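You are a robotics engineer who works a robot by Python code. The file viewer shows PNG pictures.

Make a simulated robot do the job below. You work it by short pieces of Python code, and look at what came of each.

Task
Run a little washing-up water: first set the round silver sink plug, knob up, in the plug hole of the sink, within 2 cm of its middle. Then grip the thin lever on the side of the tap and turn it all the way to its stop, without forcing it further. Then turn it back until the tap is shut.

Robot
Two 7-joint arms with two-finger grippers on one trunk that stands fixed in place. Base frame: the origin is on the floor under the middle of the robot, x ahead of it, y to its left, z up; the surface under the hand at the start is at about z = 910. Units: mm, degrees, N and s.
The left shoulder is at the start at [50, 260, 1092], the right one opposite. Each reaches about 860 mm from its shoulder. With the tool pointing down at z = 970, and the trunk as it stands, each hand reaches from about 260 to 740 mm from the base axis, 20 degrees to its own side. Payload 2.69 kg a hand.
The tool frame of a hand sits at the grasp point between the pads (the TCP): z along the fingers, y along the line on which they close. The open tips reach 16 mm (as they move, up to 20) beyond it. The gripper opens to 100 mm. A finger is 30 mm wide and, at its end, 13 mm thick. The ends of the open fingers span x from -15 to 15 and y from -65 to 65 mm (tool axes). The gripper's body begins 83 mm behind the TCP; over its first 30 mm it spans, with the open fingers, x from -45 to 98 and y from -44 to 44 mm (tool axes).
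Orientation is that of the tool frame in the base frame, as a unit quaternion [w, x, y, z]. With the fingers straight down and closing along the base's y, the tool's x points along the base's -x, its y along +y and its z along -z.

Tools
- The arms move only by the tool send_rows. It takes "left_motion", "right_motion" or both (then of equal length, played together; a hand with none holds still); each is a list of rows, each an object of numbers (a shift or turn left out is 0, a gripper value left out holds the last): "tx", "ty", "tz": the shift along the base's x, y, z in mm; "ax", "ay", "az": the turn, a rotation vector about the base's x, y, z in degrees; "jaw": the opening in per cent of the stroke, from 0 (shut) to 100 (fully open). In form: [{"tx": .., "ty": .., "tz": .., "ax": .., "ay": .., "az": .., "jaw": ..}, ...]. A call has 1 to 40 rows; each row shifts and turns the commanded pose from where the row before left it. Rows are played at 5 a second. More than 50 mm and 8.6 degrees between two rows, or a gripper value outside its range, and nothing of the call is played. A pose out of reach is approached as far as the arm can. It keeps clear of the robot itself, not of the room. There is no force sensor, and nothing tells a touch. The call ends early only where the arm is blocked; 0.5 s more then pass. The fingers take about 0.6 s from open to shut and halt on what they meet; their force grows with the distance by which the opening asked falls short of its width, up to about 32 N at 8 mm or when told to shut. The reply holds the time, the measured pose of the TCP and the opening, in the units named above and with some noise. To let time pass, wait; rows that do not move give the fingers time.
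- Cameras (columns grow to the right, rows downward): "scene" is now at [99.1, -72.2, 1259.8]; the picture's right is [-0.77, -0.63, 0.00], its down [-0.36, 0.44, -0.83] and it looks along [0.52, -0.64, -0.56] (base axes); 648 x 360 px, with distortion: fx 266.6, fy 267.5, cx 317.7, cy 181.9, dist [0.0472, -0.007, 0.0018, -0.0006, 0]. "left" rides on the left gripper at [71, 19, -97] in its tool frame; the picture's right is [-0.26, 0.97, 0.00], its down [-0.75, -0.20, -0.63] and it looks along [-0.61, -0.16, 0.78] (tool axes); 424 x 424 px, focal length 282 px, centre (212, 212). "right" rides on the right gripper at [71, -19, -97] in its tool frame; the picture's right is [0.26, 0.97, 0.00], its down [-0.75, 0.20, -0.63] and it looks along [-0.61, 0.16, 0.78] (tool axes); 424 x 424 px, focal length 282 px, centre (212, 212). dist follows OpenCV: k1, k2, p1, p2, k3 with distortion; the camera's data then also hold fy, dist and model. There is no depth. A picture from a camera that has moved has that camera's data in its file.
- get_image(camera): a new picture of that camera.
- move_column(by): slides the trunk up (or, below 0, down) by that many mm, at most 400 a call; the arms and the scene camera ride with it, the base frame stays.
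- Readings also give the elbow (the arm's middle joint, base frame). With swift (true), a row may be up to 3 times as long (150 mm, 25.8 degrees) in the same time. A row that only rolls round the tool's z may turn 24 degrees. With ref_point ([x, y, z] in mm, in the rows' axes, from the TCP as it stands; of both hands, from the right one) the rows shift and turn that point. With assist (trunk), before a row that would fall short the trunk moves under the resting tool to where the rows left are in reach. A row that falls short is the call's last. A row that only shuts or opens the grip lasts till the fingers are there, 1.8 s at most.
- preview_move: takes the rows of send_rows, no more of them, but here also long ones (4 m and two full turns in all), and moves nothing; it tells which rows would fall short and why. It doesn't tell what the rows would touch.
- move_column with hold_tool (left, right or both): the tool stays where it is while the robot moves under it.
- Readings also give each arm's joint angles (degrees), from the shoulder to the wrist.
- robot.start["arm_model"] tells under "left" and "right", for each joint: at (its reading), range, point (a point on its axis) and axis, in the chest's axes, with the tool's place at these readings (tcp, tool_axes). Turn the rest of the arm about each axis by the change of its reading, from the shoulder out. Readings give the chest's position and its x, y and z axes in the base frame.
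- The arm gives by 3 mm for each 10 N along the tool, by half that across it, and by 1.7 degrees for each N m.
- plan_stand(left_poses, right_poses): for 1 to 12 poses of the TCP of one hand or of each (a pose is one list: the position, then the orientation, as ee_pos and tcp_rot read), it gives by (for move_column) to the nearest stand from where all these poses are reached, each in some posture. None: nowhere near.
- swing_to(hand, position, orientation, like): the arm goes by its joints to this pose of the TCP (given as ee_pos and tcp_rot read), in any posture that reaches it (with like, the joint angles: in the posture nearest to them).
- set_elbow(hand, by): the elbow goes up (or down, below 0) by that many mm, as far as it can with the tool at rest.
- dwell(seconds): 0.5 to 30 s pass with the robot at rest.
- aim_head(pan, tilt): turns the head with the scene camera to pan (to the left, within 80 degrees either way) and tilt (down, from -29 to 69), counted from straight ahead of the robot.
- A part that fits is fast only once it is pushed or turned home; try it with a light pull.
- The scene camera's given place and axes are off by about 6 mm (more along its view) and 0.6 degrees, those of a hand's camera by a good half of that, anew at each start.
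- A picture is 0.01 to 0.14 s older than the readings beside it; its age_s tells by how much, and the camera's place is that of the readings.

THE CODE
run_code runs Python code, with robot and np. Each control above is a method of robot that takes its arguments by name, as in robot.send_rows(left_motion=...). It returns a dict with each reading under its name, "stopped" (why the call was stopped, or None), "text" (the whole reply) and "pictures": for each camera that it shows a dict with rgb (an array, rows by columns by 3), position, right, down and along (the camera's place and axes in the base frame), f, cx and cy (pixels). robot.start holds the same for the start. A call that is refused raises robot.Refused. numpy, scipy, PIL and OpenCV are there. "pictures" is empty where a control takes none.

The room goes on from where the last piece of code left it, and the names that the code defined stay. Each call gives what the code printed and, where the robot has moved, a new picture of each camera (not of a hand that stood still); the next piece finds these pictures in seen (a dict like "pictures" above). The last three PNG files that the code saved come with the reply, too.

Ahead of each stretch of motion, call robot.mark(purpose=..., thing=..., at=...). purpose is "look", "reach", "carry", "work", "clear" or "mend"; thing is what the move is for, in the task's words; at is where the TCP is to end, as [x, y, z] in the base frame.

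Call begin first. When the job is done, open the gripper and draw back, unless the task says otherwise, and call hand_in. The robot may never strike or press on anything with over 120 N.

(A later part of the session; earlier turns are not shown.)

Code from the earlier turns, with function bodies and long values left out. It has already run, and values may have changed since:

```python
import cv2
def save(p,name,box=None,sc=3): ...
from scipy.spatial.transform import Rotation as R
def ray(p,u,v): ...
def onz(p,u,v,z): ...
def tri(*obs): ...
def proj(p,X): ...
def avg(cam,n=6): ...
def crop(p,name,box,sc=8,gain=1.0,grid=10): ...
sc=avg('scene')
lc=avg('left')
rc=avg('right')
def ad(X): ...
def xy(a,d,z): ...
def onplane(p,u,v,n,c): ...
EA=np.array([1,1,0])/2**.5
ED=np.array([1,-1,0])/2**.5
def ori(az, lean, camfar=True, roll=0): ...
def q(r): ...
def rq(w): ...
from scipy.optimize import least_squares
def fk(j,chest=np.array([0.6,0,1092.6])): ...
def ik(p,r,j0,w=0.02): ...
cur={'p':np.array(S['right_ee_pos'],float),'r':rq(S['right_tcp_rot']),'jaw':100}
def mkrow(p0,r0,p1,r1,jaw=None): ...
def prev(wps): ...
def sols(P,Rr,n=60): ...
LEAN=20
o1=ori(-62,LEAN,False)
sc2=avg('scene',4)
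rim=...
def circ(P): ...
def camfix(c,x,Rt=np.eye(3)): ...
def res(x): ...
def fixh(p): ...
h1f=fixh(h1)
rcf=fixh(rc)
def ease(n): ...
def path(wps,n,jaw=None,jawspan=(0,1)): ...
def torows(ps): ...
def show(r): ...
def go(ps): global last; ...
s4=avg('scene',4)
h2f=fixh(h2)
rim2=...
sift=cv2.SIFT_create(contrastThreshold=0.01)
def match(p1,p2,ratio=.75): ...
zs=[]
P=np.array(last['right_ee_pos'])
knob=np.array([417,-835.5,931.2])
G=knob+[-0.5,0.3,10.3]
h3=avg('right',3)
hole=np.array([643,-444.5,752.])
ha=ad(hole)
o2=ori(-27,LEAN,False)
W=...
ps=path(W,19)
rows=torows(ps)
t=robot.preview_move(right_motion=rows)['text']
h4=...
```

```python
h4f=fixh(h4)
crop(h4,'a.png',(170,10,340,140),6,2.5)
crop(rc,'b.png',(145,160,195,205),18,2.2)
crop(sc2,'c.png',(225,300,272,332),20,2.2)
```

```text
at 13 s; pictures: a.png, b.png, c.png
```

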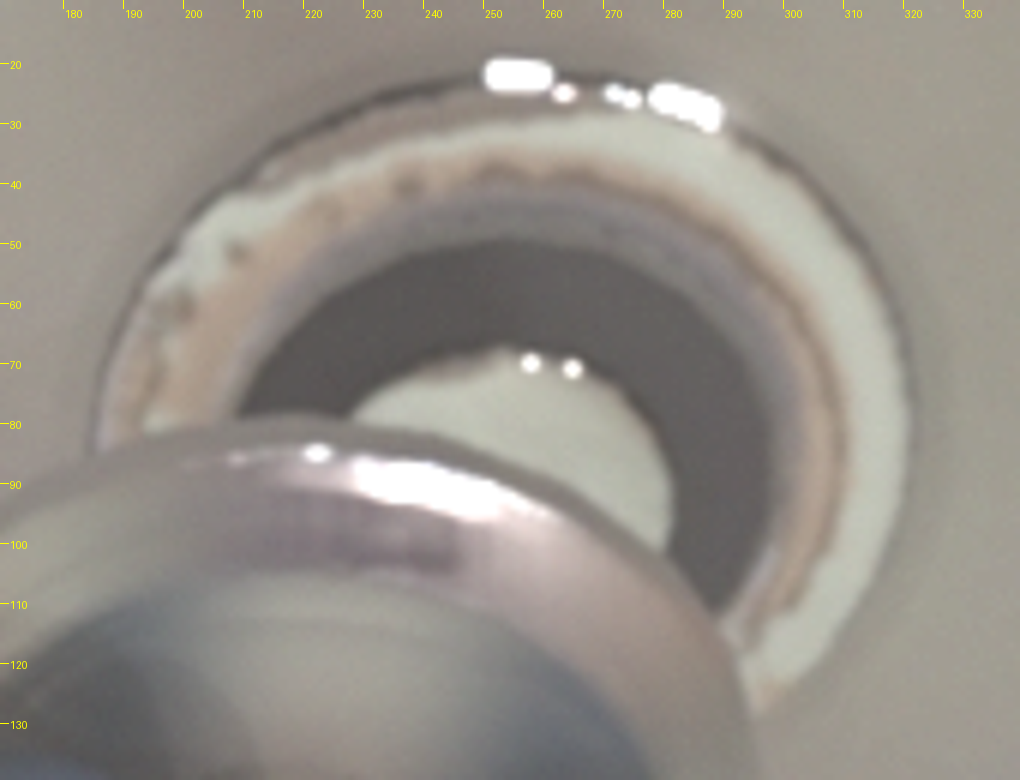

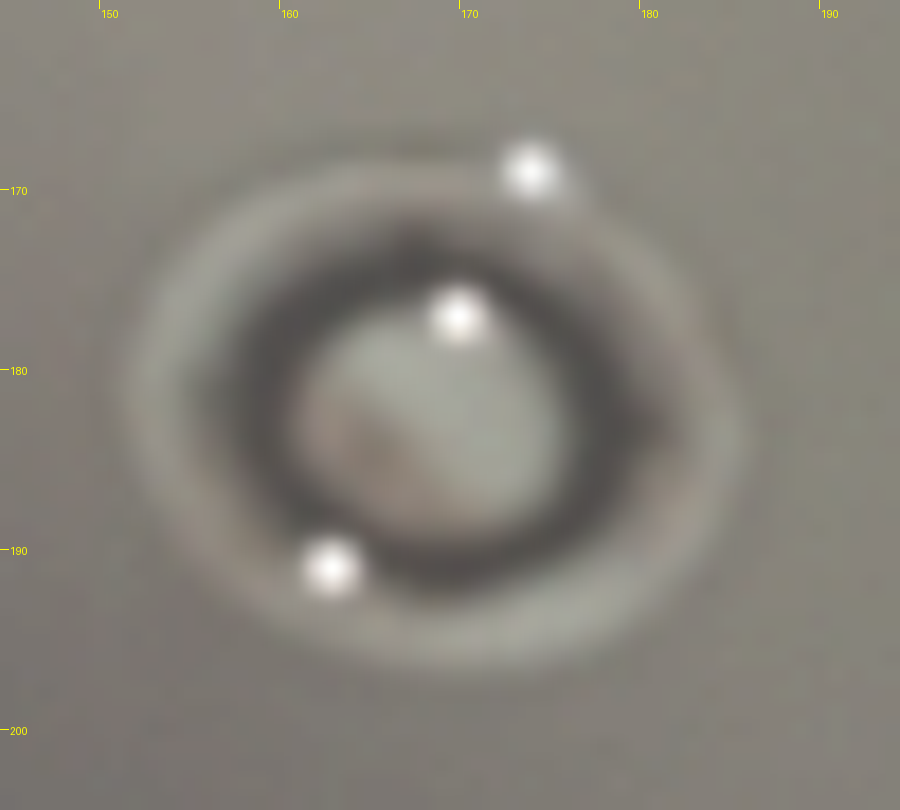

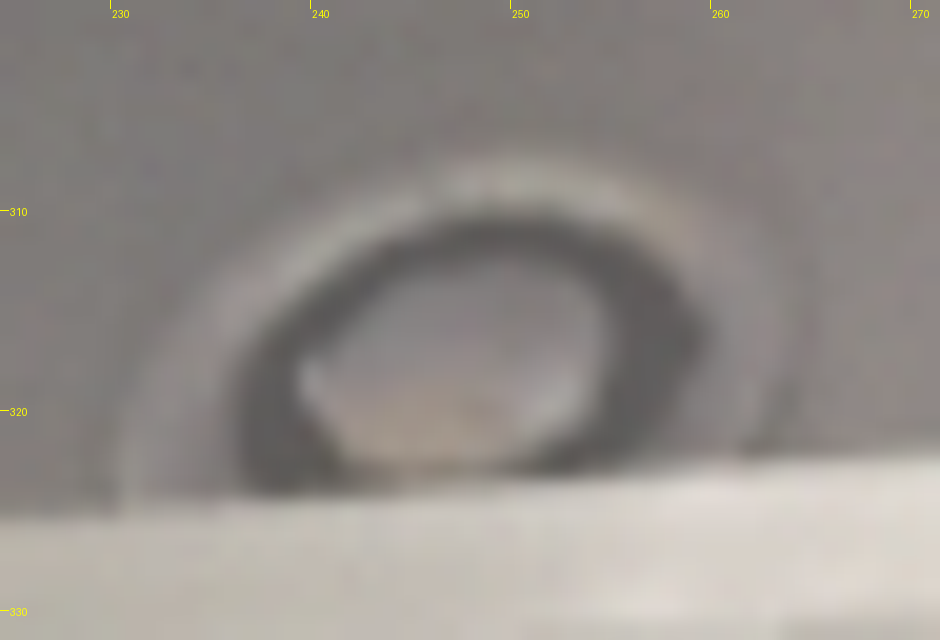

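```python
ring4=[(185.5,82),(190,62),(200,48),(220,31),(240,24),(265,21.5),(290,29),(305,41),(316,56),(321.5,78),(319,98),(310,116),(299,127)]
ringr=[(150.8,181),(153.5,173.5),(160,169),(167,168),(177,170.5),(183,176),(186.5,184),(183.5,191.5),(178,196),(170,197),(161,194.7),(154,189)]
rings=[(230,323),(232.5,315),(240,309.5),(250,307),(259,308.5),(264,315),(262.5,321)]
for z in (742,747,752,757,762):
    print(z,[ (c.round(1).tolist(),round(r_,1),round(sd,1)) for c,r_,sd in [circ([onz(p,u,v,z) for u,v in pts]) for p,pts in((h4f,ring4),(rcf,ringr),(sc2,rings))]])
```

```text
742 [([654.4, -443.7], np.float64(44.3), np.float64(0.3)), ([648.1, -445.4], np.float64(45.5), np.float64(0.8)), ([660.3, -447.7], np.float64(45.8), np.float64(0.6))]
747 [([650.8, -443.3], np.float64(42.9), np.float64(0.3)), ([644.7, -445.3], np.float64(45.2), np.float64(0.7)), ([655.3, -444.3], np.float64(45.4), np.float64(0.6))]
752 [([647.3, -442.8], np.float64(41.6), np.float64(0.3)), ([641.3, -445.3], np.float64(44.8), np.float64(0.7)), ([650.2, -440.9], np.float64(45.0), np.float64(0.6))]
757 [([643.7, -442.3], np.float64(40.3), np.float64(0.3)), ([637.9, -445.3], np.float64(44.4), np.float64(0.7)), ([645.2, -437.6], np.float64(44.6), np.float64(0.6))]
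762 [([640.1, -441.8], np.float64(38.9), np.float64(0.3)), ([634.5, -445.2], np.float64(44.1), np.float64(0.7)), ([640.1, -434.2], np.float64(44.1), np.float64(0.6))]
at 13 s; pictures: none, as the robot has not moved
```

```python
go(path([([648,-444,794],o2)],5))
h5=avg('right',4);h5f=fixh(h5);s6=avg('scene',4)
crop(h5,'a.png',(110,40,340,250),5,2.5);crop(s6,'b.png',(220,270,285,335),14,2.2)
```

```text
t 14.3
stopped None
right_ee_pos [648.7, -443.5, 792.9]
right_tcp_rot [0.166, 0.229, 0.958, -0.041]
right_finger_gap 20.4
right_joint angles [79.3, 47.6, -91.3, 65.2, -108.2, 65.2, -130.3]
right_elbow [283.2, -493.0, 1049.6]
chest position [-0.6, -0.5, 1095.7]
err [ 0.7  0.5 -1.1] ad [145.1 772.3 792.9] rot err [0.  0.3 0.1]
at 14 s; pictures: scene, right, a.png, b.png
```

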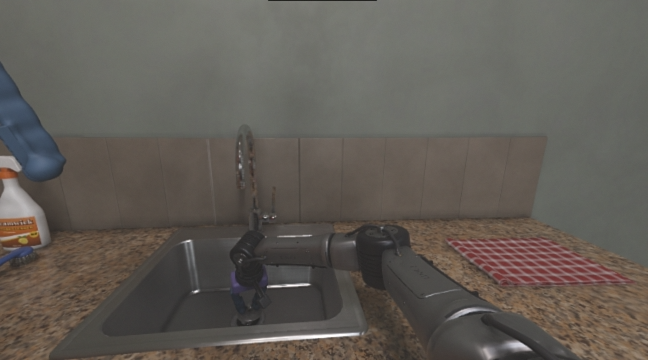

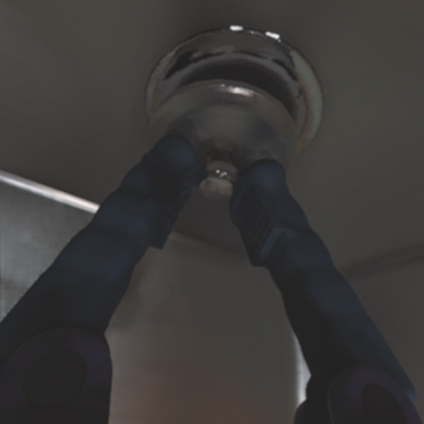

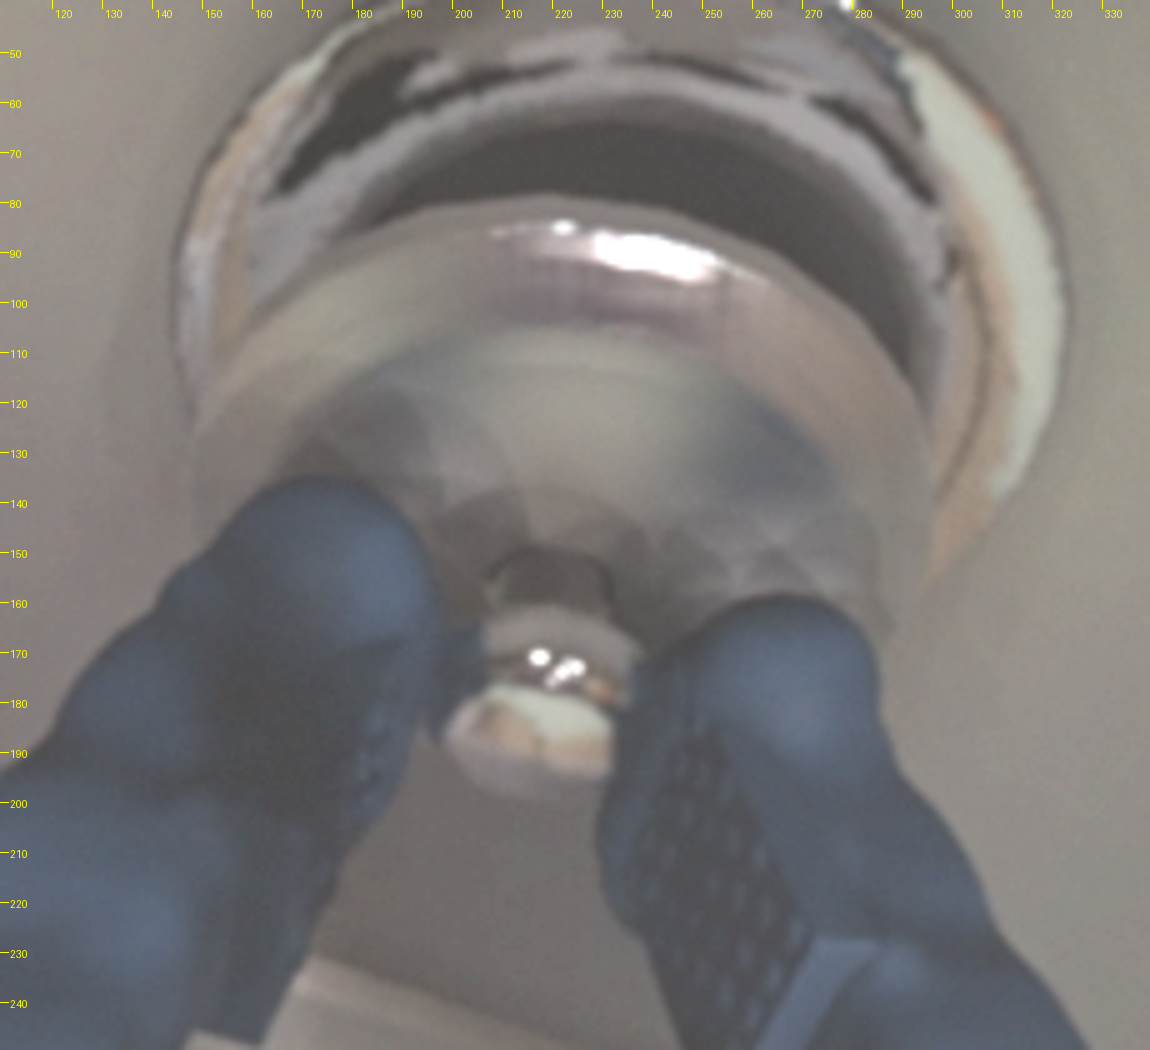

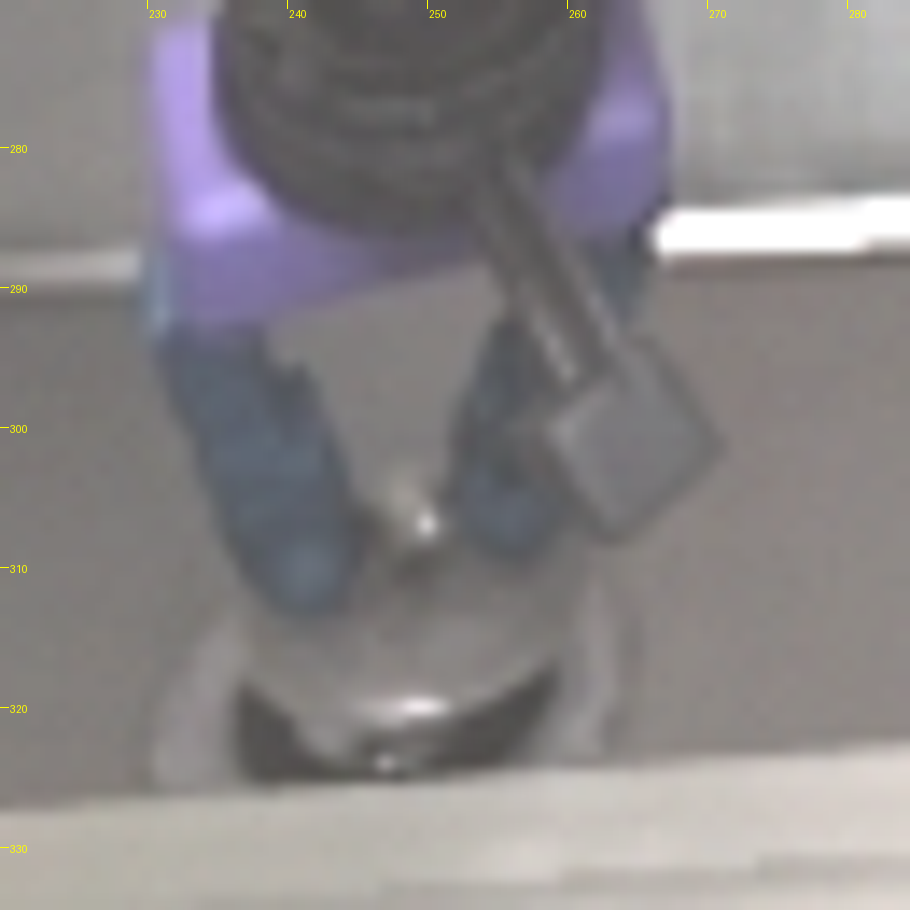

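```python
ring5=[(147,125),(144,102),(149.5,76),(160,59.5),(182,40),(236,26.5),(275,35),(295,48),(309,62),(319,80),(323.5,102),(320,124),(311,139)]
for z in (742,745,748,751,754,757):
    print(z,[ (c.round(1).tolist(),round(r_,1),round(sd,1)) for c,r_,sd in [circ([onz(p,u,v,z) for u,v in pts]) for p,pts in((h4f,ring4),(h5f,ring5))]])
P=np.array(last['right_ee_pos'])
prim=[(148,128),(157,106),(178,87),(198,81),(219,78),(243,81.5),(266,91),(284,105),(295,125)]
print(circ([onz(h5f,u,v,P[2]-27) for u,v in prim]),onz(h5f,217,179.5,P[2]-10))
```

```text
742 [([654.4, -443.7], np.float64(44.3), np.float64(0.3)), ([652.5, -441.7], np.float64(43.0), np.float64(0.3))]
745 [([652.3, -443.5], np.float64(43.5), np.float64(0.3)), ([650.1, -441.2], np.float64(41.8), np.float64(0.3))]
748 [([650.1, -443.2], np.float64(42.7), np.float64(0.3)), ([647.6, -440.6], np.float64(40.7), np.float64(0.3))]
751 [([648.0, -442.9], np.float64(41.9), np.float64(0.3)), ([645.1, -440.0], np.float64(39.5), np.float64(0.3))]
754 [([645.8, -442.6], np.float64(41.1), np.float64(0.3)), ([642.6, -439.4], np.float64(38.4), np.float64(0.3))]
757 [([643.7, -442.3], np.float64(40.3), np.float64(0.3)), ([640.1, -438.8], np.float64(37.2), np.float64(0.2))]
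(array([ 645.3, -443.4]), np.float64(31.342739081333743), np.float64(0.13367164889418331)) [ 647.  -444.2  782.9]
at 14 s; pictures: none, as the robot has not moved
```

```python
go(path([([654.5,-443,774],o2)],4))
h6=avg('right',4);h6f=fixh(h6);s7=avg('scene',4)
crop(h6,'a.png',(100,40,350,230),5,2.5);crop(s7,'b.png',(220,275,285,335),14,2.2)
```

```text
t 15.4
stopped None
right_ee_pos [655.0, -443.8, 773.7]
right_tcp_rot [0.166, 0.23, 0.958, -0.04]
right_finger_gap 20.4
right_joint angles [77.5, 45.5, -91.4, 61.7, -108.2, 63.0, -131.1]
right_elbow [293.0, -482.0, 1041.3]
chest position [-0.5, -0.6, 1095.7]
err [ 0.5 -0.8 -0.3] ad [149.3 777.  773.7] rot err [ 0.1  0.3 -0. ]
at 15 s; pictures: scene, right, a.png, b.png
```

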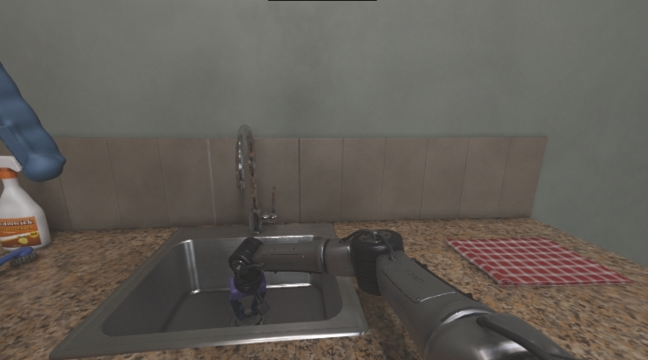

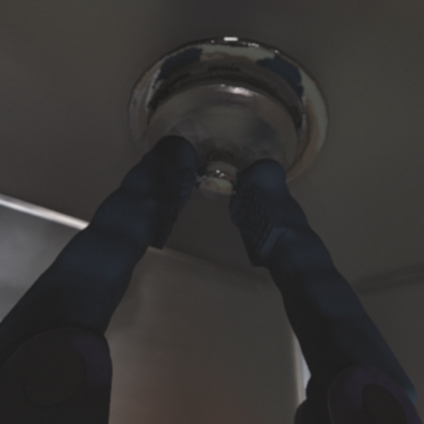

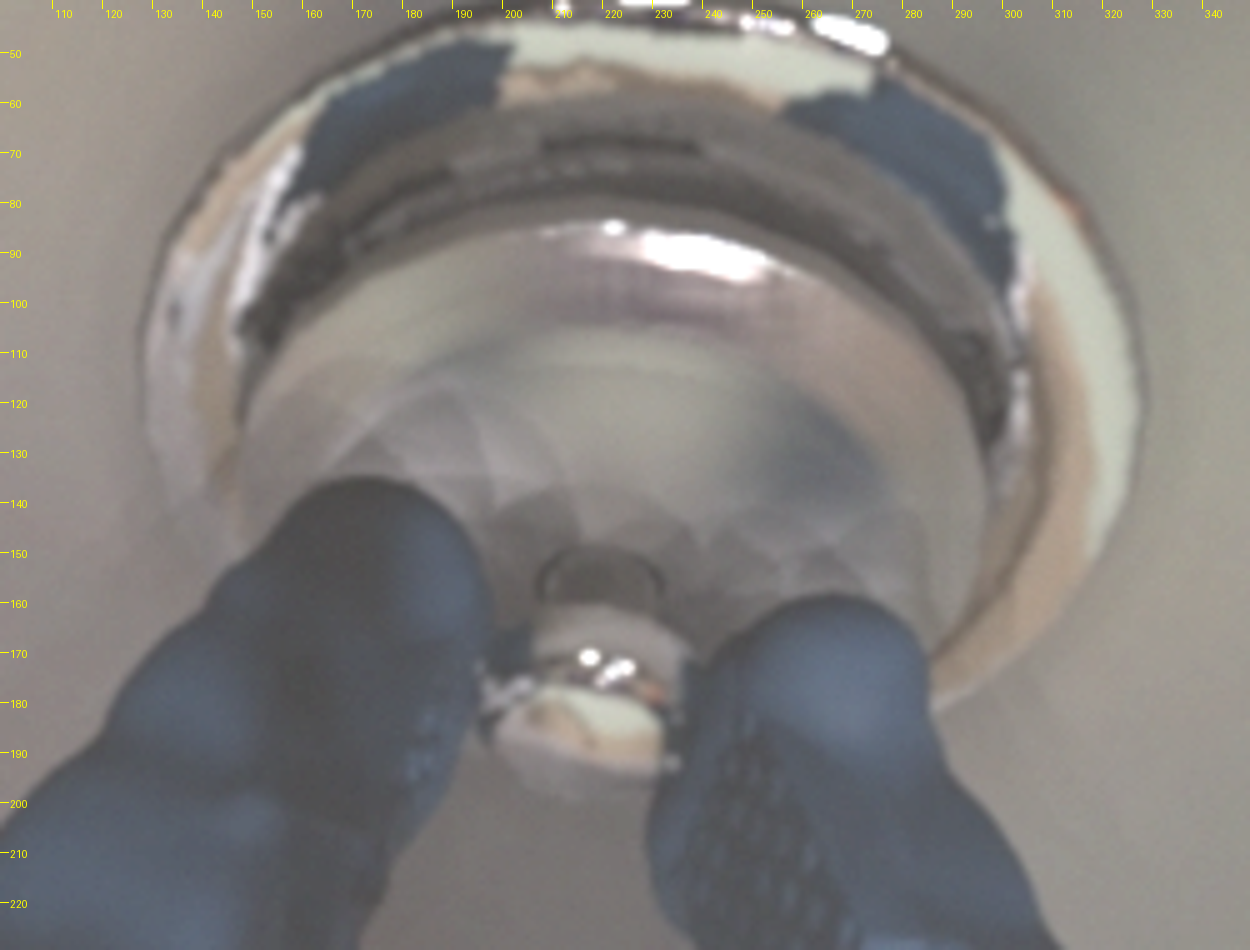

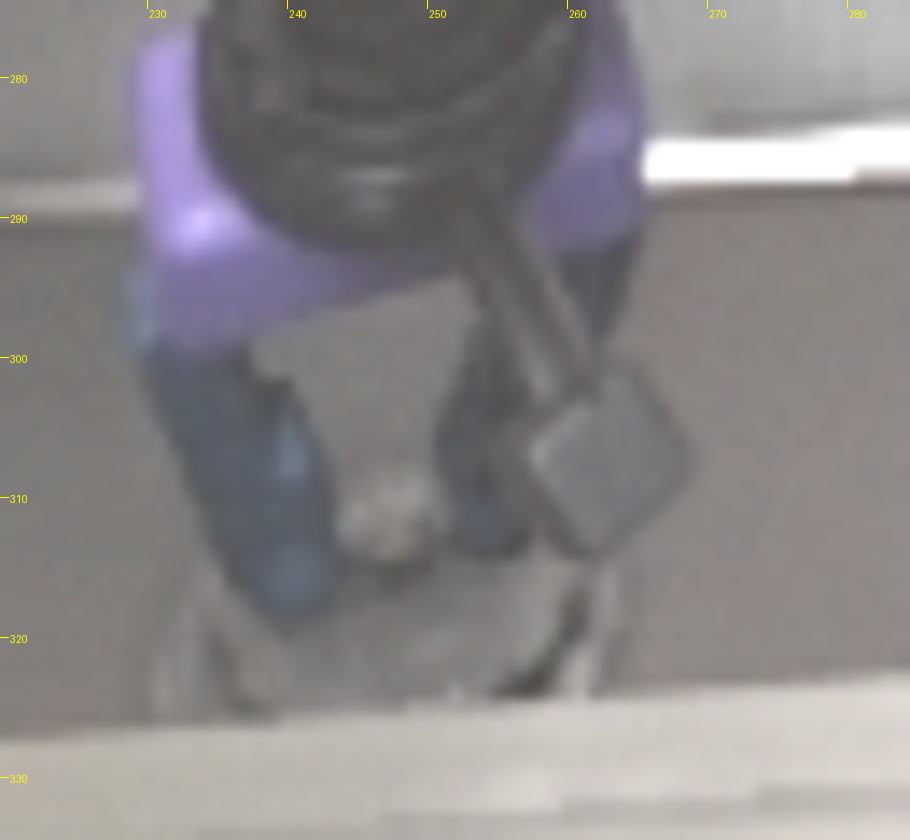

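```python
ring6=[(131,137),(127.5,110),(133,87),(146,70),(163,57),(190,44),(231,38.5),(262,43.5),(280,52),(298,65),(315,81),(324,98),(328.5,120),(323,143),(310,165),(290,181)]
for z in (730,733,736,739,742,745):
    print(z,[ (c.round(1).tolist(),round(float(r_),1)) for c,r_,sd in [circ([onz(p,u,v,z) for u,v in pts]) for p,pts in((h4f,ring4),(h5f,ring5),(h6f,ring6))]])
P=np.array(last['right_ee_pos']);print(circ([onz(h6f,u,v,P[2]-29) for u,v in prim]))
```

```text
730 [([662.9, -444.9], 47.5), ([662.5, -444.1], 47.6), ([664.0, -444.2], 48.2)]
733 [([660.8, -444.6], 46.7), ([660.0, -443.5], 46.4), ([661.2, -443.4], 46.8)]
736 [([658.7, -444.3], 45.9), ([657.5, -442.9], 45.3), ([658.4, -442.7], 45.5)]
739 [([656.5, -444.0], 45.1), ([655.0, -442.3], 44.1), ([655.6, -442.0], 44.1)]
742 [([654.4, -443.7], 44.3), ([652.5, -441.7], 43.0), ([652.8, -441.3], 42.7)]
745 [([652.3, -443.5], 43.5), ([650.1, -441.2], 41.8), ([650.1, -440.6], 41.3)]
(array([ 653.5, -442.9]), np.float64(32.0989217786889), np.float64(0.13530385223687325))
at 15 s; pictures: none, as the robot has not moved
```

```python
go(path([([658.3,-443,764.5],o2)],3))
h7=avg('right',4);h7f=fixh(h7)
crop(h7,'a.png',(100,40,350,230),5,2.5)
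print([robot.get_image(camera='right').get('right_ee_pos') for i in range(3)])
```

```text
t 16.2
stopped None
right_ee_pos [657.5, -444.5, 771.0]
right_tcp_rot [0.166, 0.229, 0.958, -0.041]
right_finger_gap 20.4
right_joint angles [77.0, 44.7, -91.3, 60.1, -108.0, 62.6, -131.9]
right_elbow [291.3, -479.9, 1039.0]
chest position [-0.8, 2.0, 1095.3]
err [-0.8 -1.5  6.5] ad [150.6 779.2 771. ] rot err [0.  0.3 0.1]
[None, None, None]
at 16 s; pictures: scene, right, a.png
```

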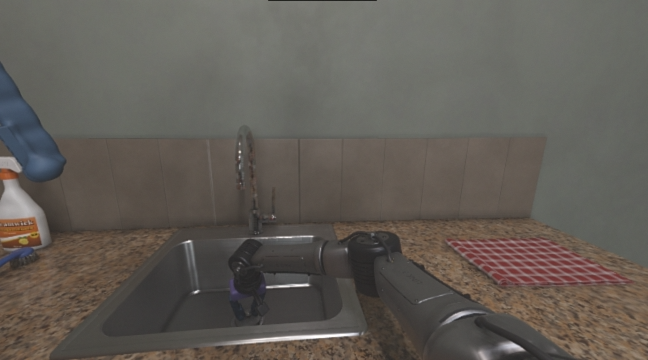

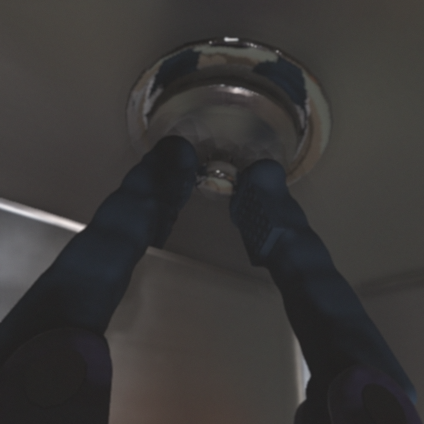

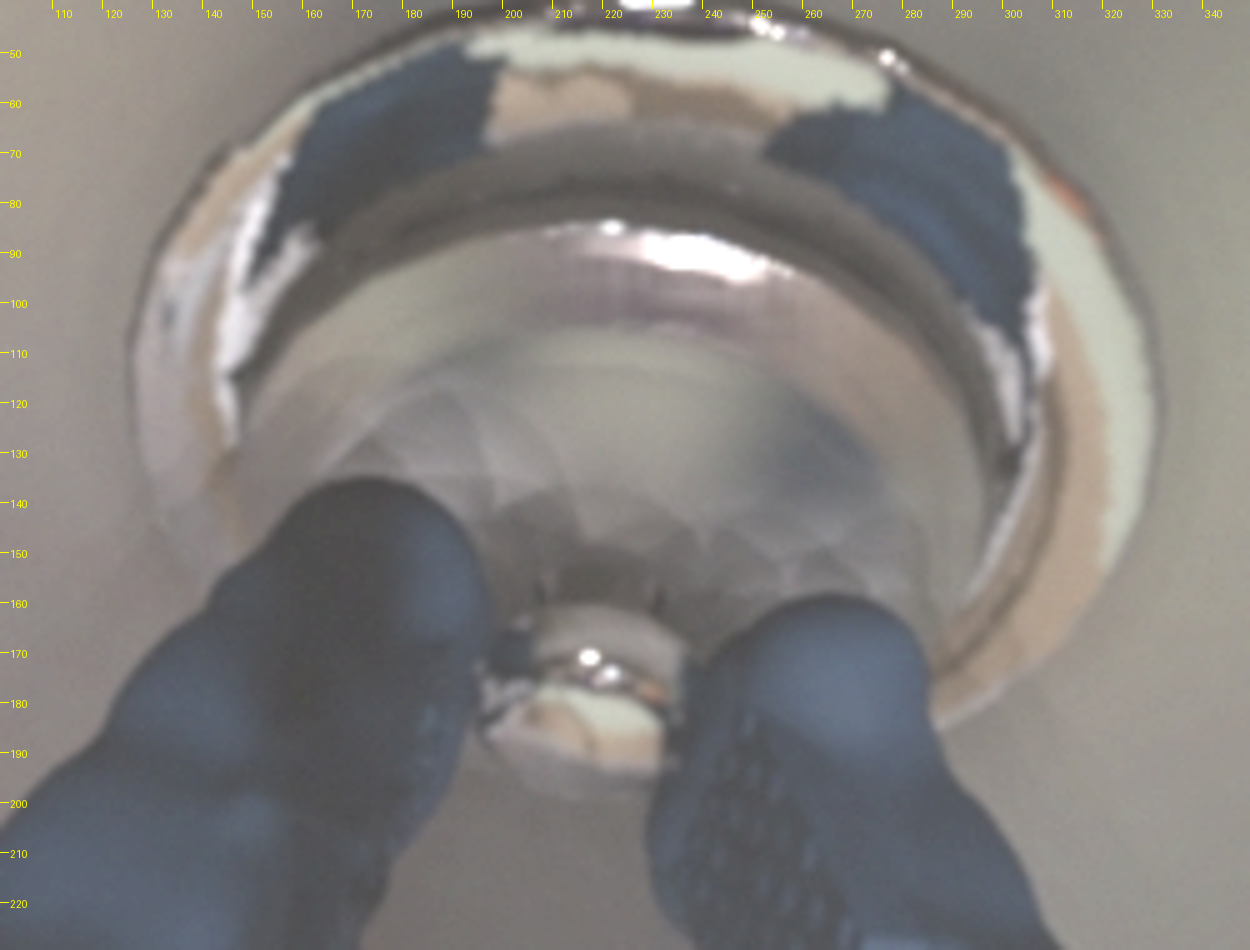

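```python
up=xy(ha[0]-20,ha[1]-8,835)
robot.mark(purpose='clear',thing='round silver sink plug',at=[float(x) for x in up])
p0=np.array([657.8,-444,770.8])
ps=[(p0,o2,0),(p0,o2,42)]
sv=dict(cur);cur.update(p=p0,jaw=42)
ps+=path([(p0+[-3,1,25],o2),(up,o2)],5)
cur.update(sv)
go(ps)
h8=avg('right',4);h8f=fixh(h8);s8=avg('scene',4)
crop(h8,'a.png',(160,0,360,170),6,2.5);crop(s8,'b.png',(220,275,285,335),14,2.2)
```

```text
t 18.2
stopped None
right_ee_pos [623.2, -451.9, 835.0]
right_tcp_rot [0.171, 0.229, 0.958, -0.038]
right_finger_gap 41.7
right_joint angles [82.6, 54.5, -90.0, 75.3, -108.2, 69.7, -128.4]
right_elbow [257.1, -515.2, 1070.2]
chest position [-0.7, 0.6, 1095.0]
err [-0.   1.1  0. ] ad [121.1 760.2 835. ] rot err [ 0.2 -0.3  0.2]
at 18 s; pictures: scene, right, a.png, b.png
```

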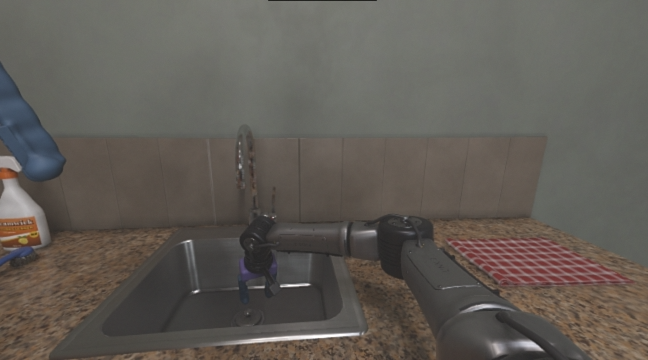

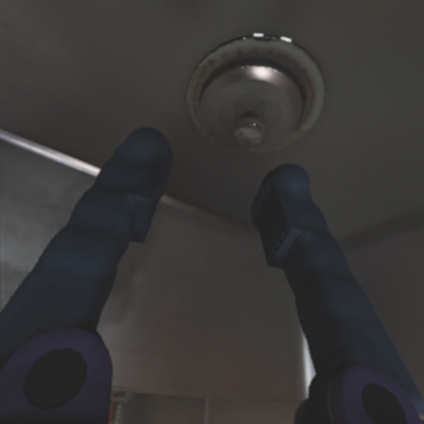

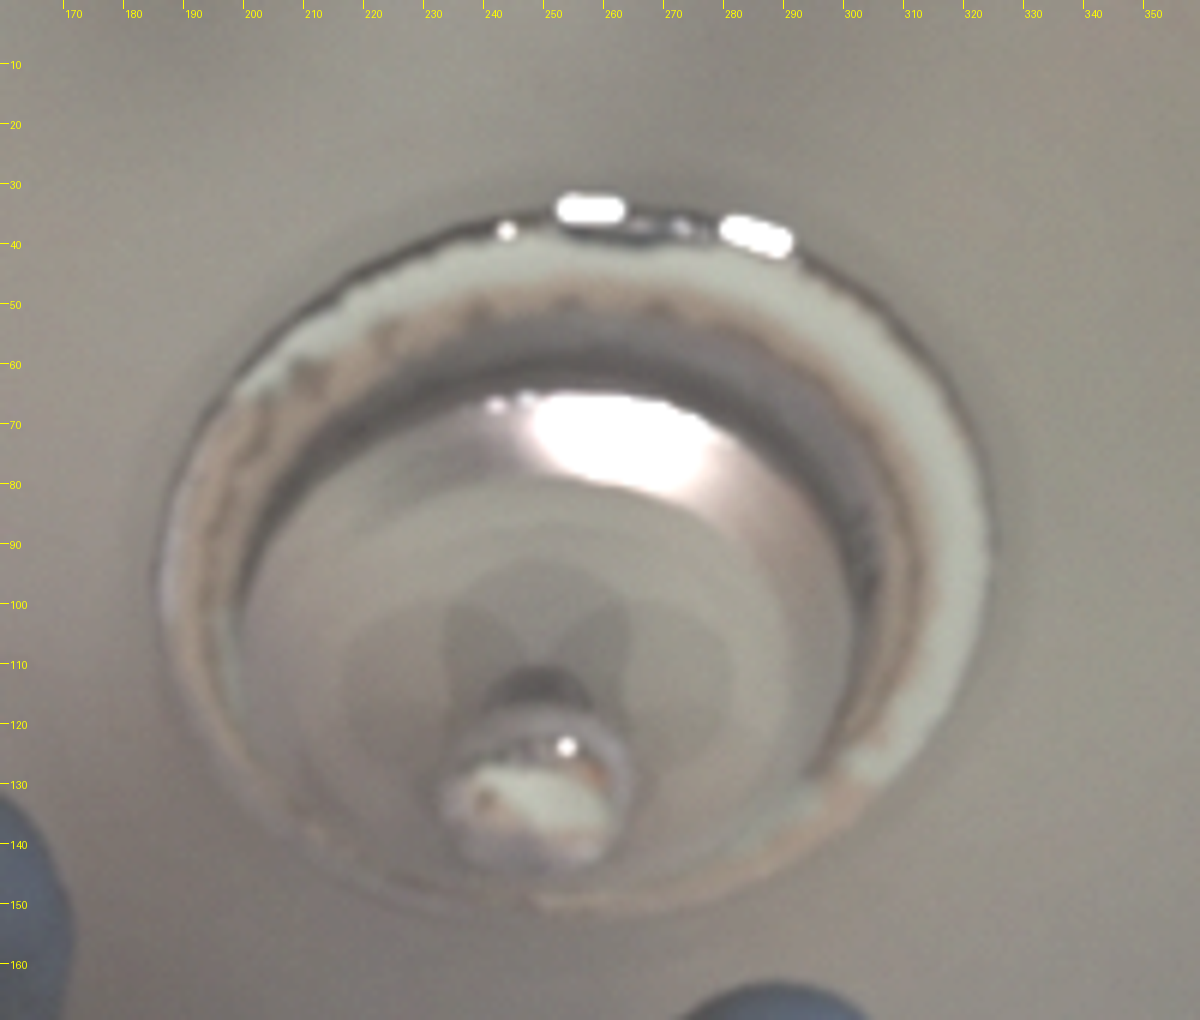

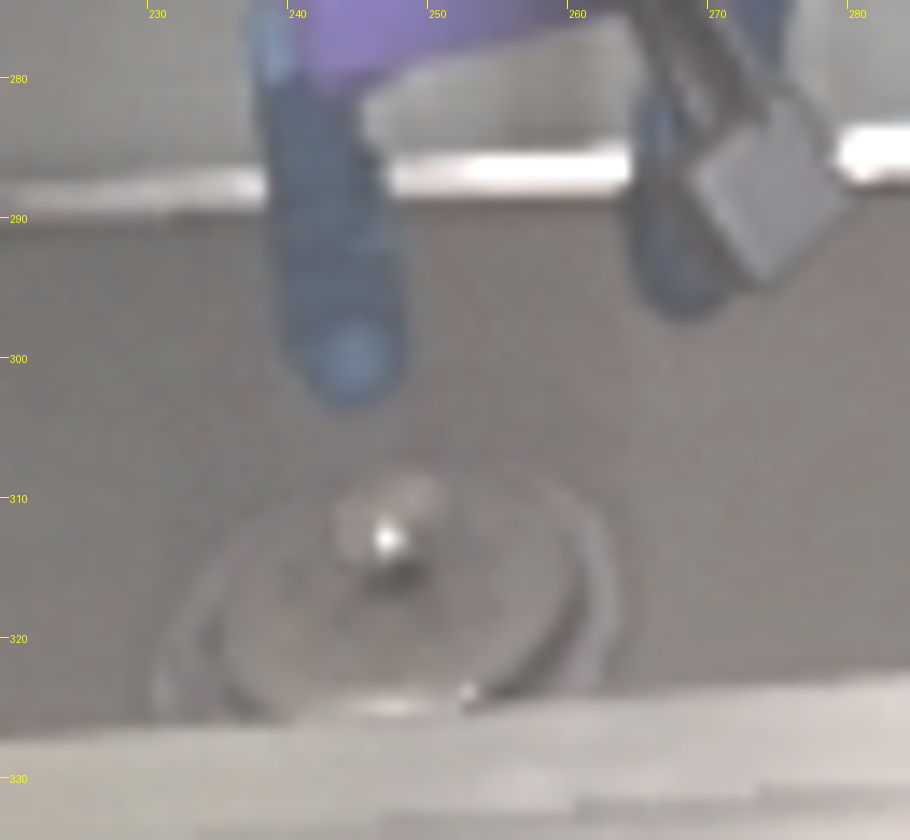

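```python
ring8=[(185.5,98),(190,76),(203,59),(222,43),(244,35),(268,34),(293,42),(310,55),(321,72),(325,92),(320,112),(305,133),(285,146),(262,152),(236,151.5),(212,143),(195,125)]
print('ring',circ([onz(h8f,u,v,735) for u,v in ring8]),'knob',onz(h8f,249,131,761))
# correct the scene camera from points now known
obs=[(sc,[417,-835.5,931.2],(395,127.3)),(s4,[417,-835.5,931.2],(393,232.7)),(s8,[658,-444,761],(247.3,311.7)),(sc2,[659,-443.3,735],(247.2,317.8)),(s6,[648.2,-443.8,783],(248.6,306)),(sc2,[291.6,-422.4-58,1272.5-8.5],(386,132)),(sc2,[291.6,-422.4+58,1272.5-8.5],(343.8,136))]
def fixs(p,x): return camfix(p,x,np.c_[p['right'],p['down'],p['along']])
def res(x):
    o=[]
    for p,X,uv in obs:o+=list((proj(fixs(p,x),X)-uv)/.6)
    return o+list(x[:3]/[4,4,8])+list(x[3:]/.5)
s=least_squares(res,np.zeros(6));SX=s.x;print(np.round(SX,2).tolist(),s.fun)
scf=fixs(sc,SX)
X,e=tri((scf,271,111.3),(lc,16.3,291.5));print('red dot',ad(X),e)
for dd in (975,990):
  for n,(u,v) in dict(top=(270.5,76.5),root=(271.5,107),hubend=(275.3,113),pipe=(249,85)).items():
    print(n,ad(onplane(scf,u,v,ED,dd)))
print('outlet',ad(onplane(scf,234.3,75,EA,150)))
o3=ori(-30,60,False)
W=[(xy(70,760,915),ori(-28,26,False)),(xy(52,830,1000),ori(-29,46,False)),(xy(66,905,1050),o3)]
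psL=path(W,14,jaw=36)
extra=[(xy(86,980,1040),o3,36),(xy(20,980,1010),R.from_rotvec(ED*np.radians(50))*o3,36)]
print(robot.preview_move(right_motion=torows(psL+extra))['text'])
j=np.array(last['right_joint angles'])
for P,Rr,_ in psL+extra:
    j,e=ik(np.array(P),Rr,j);pts=fk(j)[2];print(j,round(e,1),ad(P),'wrist',ad(pts[5]))
```

```text
ring (array([ 657.7, -443.9]), np.float64(45.25234411068387), np.float64(0.355235852370158)) knob [ 655.7 -445.9  761. ]
[5.95, 6.64, -7.43, 0.28, -0.7, -0.54] [-0.1 -1.3  0.2 -0.7 -0.5 -0.5 -0.4  1.2  0.2  0.  -0.9  0.6  1.3  0.4
  1.5  1.7 -0.9  0.6 -1.4 -1.1]
red dot [ 90.7 929.2 975.3] [0.8, 0.8]
top [  85.2  975.  1067.3]
root [ 91.4 975.  974.3]
hubend [ 81.  975.  954.2]
pipe [ 152.8  975.  1043.5]
top [  86.4  990.  1064. ]
root [ 92.8 990.  969.4]
hubend [ 82.2 990.  948.9]
pipe [ 155.2  990.  1039.8]
outlet [ 150.   772.7 1116.1]
every row is in reach
[  83.4   55.9  -90.    77.6 -108.7   70.8 -127.5] 0.0 [114.6 758.7 842.3] wrist [  92.5  690.3 1034.3]
[  84.5   58.6  -89.7   81.3 -109.4   71.8 -126.5] 0.0 [103.8 755.2 856.7] wrist [  80.9  683.4 1047.3]
[  86.2   61.9  -89.1   85.4 -110.2   73.3 -125.7] 0.0 [ 89.3 753.2 877.9] wrist [  65.2  676.3 1066.4]
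[  87.9   64.3  -88.4   87.9 -110.7   74.5 -125.9] 0.0 [ 77.4 755.2 898.6] wrist [  52.1  673.3 1084.8]
[  89.4   66.   -87.7   89.  -111.6   75.2 -126.5] 0.0 [ 68.6 761.5 918.7] wrist [  41.6  673.  1101.6]
[  90.6   67.6  -87.2   90.4 -114.6   74.  -126.2] 0.0 [ 62.2 773.1 938.7] wrist [  31.6  671.2 1114. ]
[  91.7   68.5  -86.7   90.3 -117.5   72.4 -126.5] 0.0 [ 57.5 788.7 958.6] wrist [  23.6  674.  1125. ]
[  92.5   68.9  -86.3   89.3 -120.4   70.3 -127. ] 0.0 [ 54.3 806.5 977.5] wrist [  17.3  679.6 1134.2]
[  93.1   69.   -85.9   87.9 -123.4   67.7 -127.2] 0.0 [ 52.4 824.5 994.9] wrist [  12.6  686.2 1140.9]
[  93.6   68.5  -85.6   85.9 -126.2   65.1 -127.4] 0.0 [  52.   842.1 1010.5] wrist [  10.2  694.1 1146. ]
[  93.9   67.3  -85.5   82.8 -128.9   62.2 -127.7] 0.0 [  54.5  861.6 1024.9] wrist [  11.1  705.1 1150. ]
[  94.    65.4  -85.3   78.7 -131.6   58.8 -127.8] 0.0 [  59.4  882.8 1038.1] wrist [  14.5  718.4 1152.1]
[  94.    63.8  -85.3   75.5 -133.5   56.3 -127.8] 0.0 [  63.6  897.5 1046.2] wrist [  18.   728.3 1152.6]
[  93.9   62.9  -85.2   73.8 -134.4   55.  -127.7] 0.0 [  66.  905. 1050.] wrist [  20.   733.5 1152.5]
[  92.5   48.1  -83.3   42.6 -126.3   43.8 -143.8] 0.0 [  86.  980. 1040.] wrist [  40.   808.5 1142.5]
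[  72.3   65.5  -70.6   55.4 -110.1    7.3 -119.1] 0.0 [  20.  980. 1010.] wrist [ -88.   808.5 1040.7]
at 18 s; pictures: scene
```

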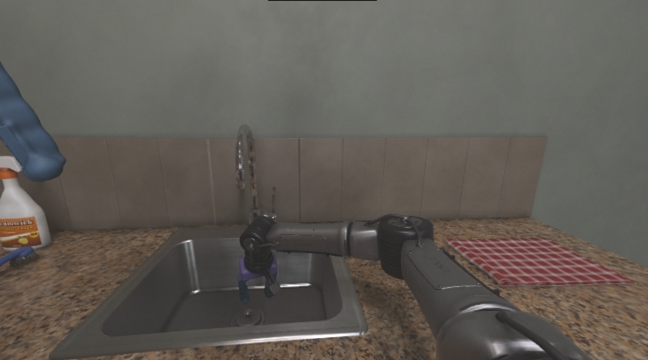

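```python
o3=ori(-30,62,False)
W=[(xy(70,758,915),ori(-28,27,False)),(xy(54,815,995),ori(-29,47,False)),(xy(62,880,1045),o3)]
robot.mark(purpose='reach',thing='thin lever on the side of the tap',at=[float(x) for x in xy(87,970,1040)])
go(path(W,12,jaw=36))
h9=avg('right',4);h9f=fixh(h9);s9=avg('scene',4)
crop(h9,'a.png',(0,0,424,424),3,1.5,grid=20);crop(s9,'b.png',(200,110,400,280),5,1.6)
```

```text
t 20.9
stopped None
right_ee_pos [666.4, -580.0, 1044.2]
right_tcp_rot [0.495, 0.222, 0.829, -0.132]
right_finger_gap 35.8
right_joint angles [95.0, 66.6, -88.3, 81.9, -138.1, 55.9, -121.3]
right_elbow [197.0, -552.8, 1103.9]
chest position [0.5, 0.5, 1090.7]
err [ 0.3 -1.6 -0.8] ad [  61.1  881.3 1044.2] rot err [0.2 0.3 0. ]
at 21 s; pictures: scene, right, a.png, b.png
```

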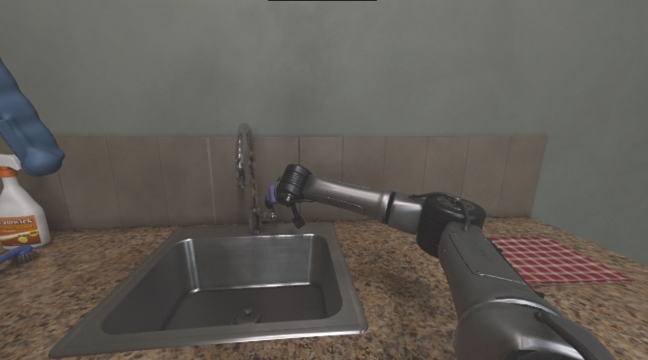

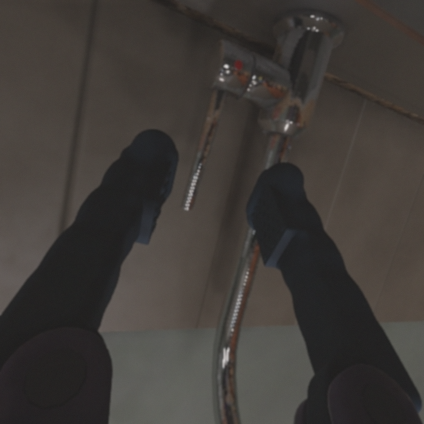

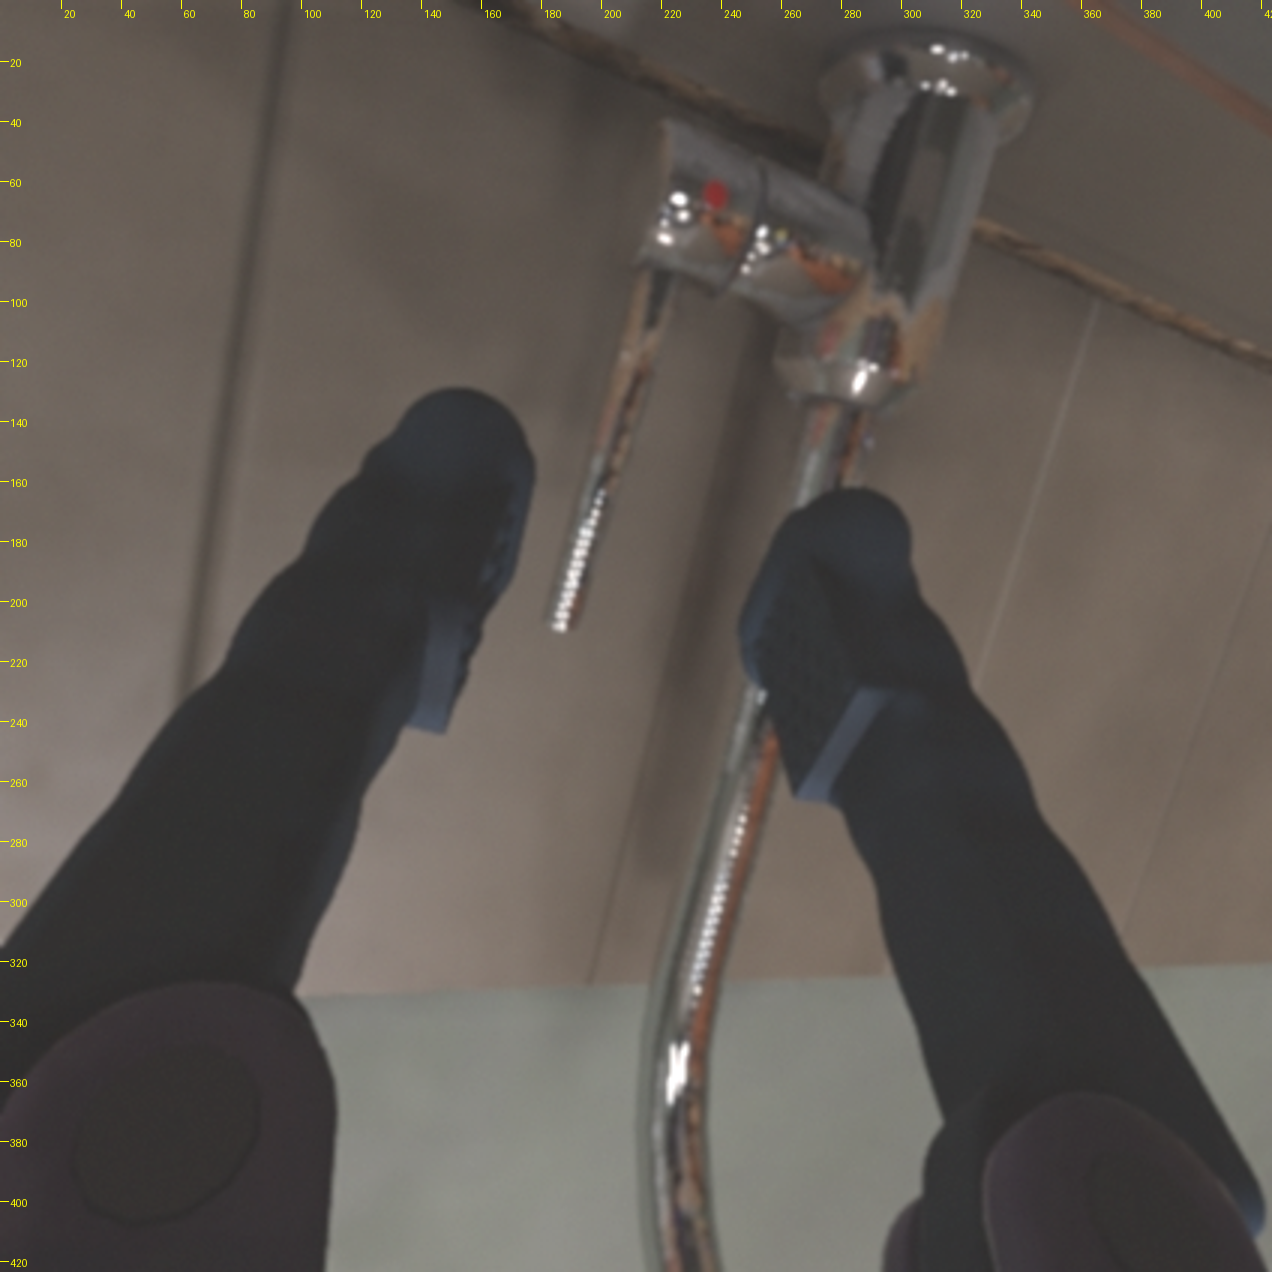

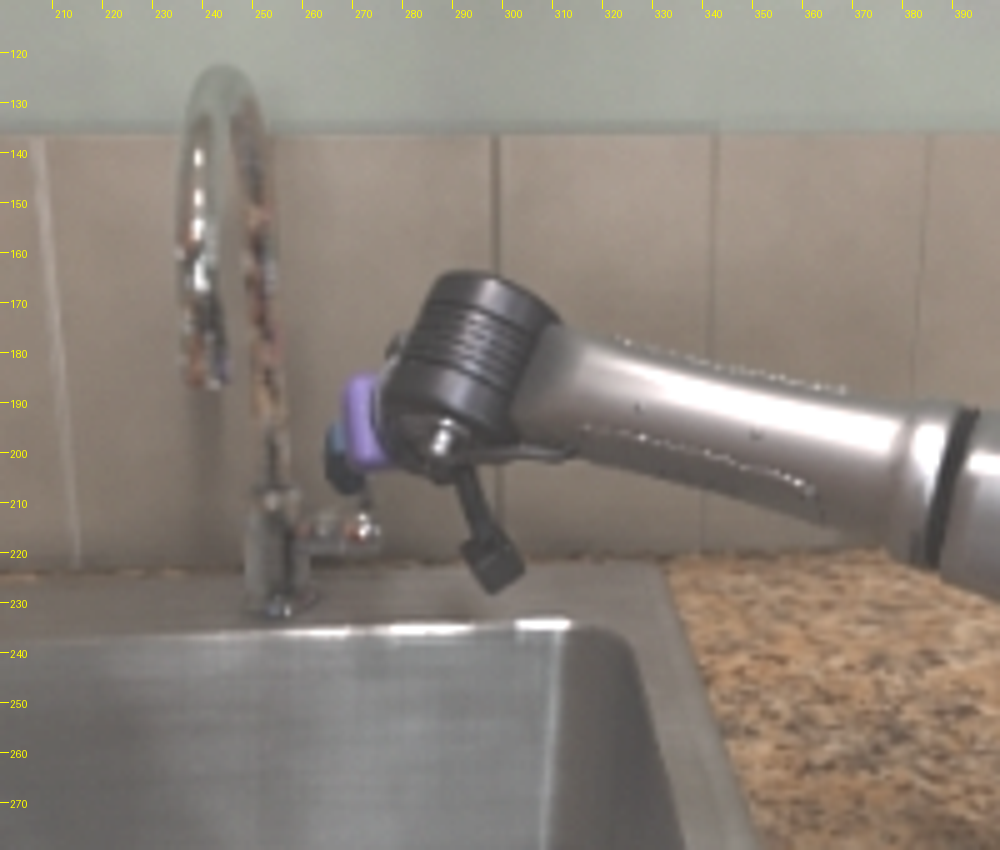

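```python
for cam in (scf,sc):
  for n,a,b in (('dot',(238,64),(271,111.3)),('top',(187,210),(270.5,76.3)),('root',(218,88),(271.5,107.5)),('base',(308,27),(255,124.5))):
    X,e=tri((h9f,*a),(cam,*b));print(n,ad(X),e)
X,e=tri((h9f,238,64),(lc,16.3,291.5));print('dot lc',ad(X),e)
X,e=tri((h9f,238,64),(lc,16.3,291.5),(scf,271,111.3));print('dot 3',ad(X),e)
for z in (910,914,918): print(z,ad(onz(h9f,308,27,z)), [ad(onz(h9f,u,v,z)) for u,v in((170,3),(424,122))])
for dd in (975,985,995):
    print(dd,[(n,ad(onplane(h9f,u,v,ED,dd)).round(1).tolist()) for n,(u,v) in dict(top=(187,210),root=(218,88),endb=(221,39),endt=(211,86),seamb=(253,53),seamt=(238,98),pipe=(273,160)).items()])
crop(h9,'a.png',(170,0,350,220),6,1.8)
```

```text
dot [ 93.9 969.1 962.3] [0.0, 0.0]
top [  84.6  978.4 1067.7] [1.0, 1.0]
root [ 91.7 987.4 972.5] [3.8, 3.8]
base [153.6 988.2 910.9] [0.6, 0.6]
dot [ 83.3 944.2 971.5] [0.3, 0.3]
top [  77.9  968.3 1067.6] [2.5, 2.5]
root [ 81.1 960.  980.9] [2.5, 2.5]
base [141.5 970.4 920.3] [0.1, 0.1]
dot lc [ 87.1 950.2 966.2] [2.8, 2.8]
dot 3 [ 88.9 950.1 967.1] [3.2, 3.6, 3.6]
910 [153.7 988.6 910. ] [array([  54.9, 1047.1,  910. ]), array([ 423.2, 1053.9,  910. ])]
914 [149.1 981.7 914. ] [array([  53.5, 1038.3,  914. ]), array([ 409.6, 1044.8,  914. ])]
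918 [144.4 974.7 918. ] [array([  52.1, 1029.4,  918. ]), array([ 395.9, 1035.7,  918. ])]
975 [('top', [82.5, 975.0, 1067.6]), ('root', [85.8, 975.0, 979.5]), ('endb', [80.4, 975.0, 949.7]), ('endt', [80.5, 975.0, 979.8]), ('seamb', [105.7, 975.0, 949.7]), ('seamt', [102.2, 975.0, 981.4]), ('pipe', [144.4, 975.0, 1017.0])]
985 [('top', [86.0, 985.0, 1069.5]), ('root', [89.5, 985.0, 976.9]), ('endb', [83.9, 985.0, 945.5]), ('endt', [83.9, 985.0, 977.2]), ('seamb', [110.4, 985.0, 945.5]), ('seamt', [106.8, 985.0, 978.9]), ('pipe', [151.1, 985.0, 1016.4])]
995 [('top', [89.5, 995.0, 1071.5]), ('root', [93.2, 995.0, 974.3]), ('endb', [87.3, 995.0, 941.4]), ('endt', [87.4, 995.0, 974.6]), ('seamb', [115.1, 995.0, 941.4]), ('seamt', [111.4, 995.0, 976.3]), ('pipe', [157.9, 995.0, 1015.7])]
at 21 s; pictures: a.png
```

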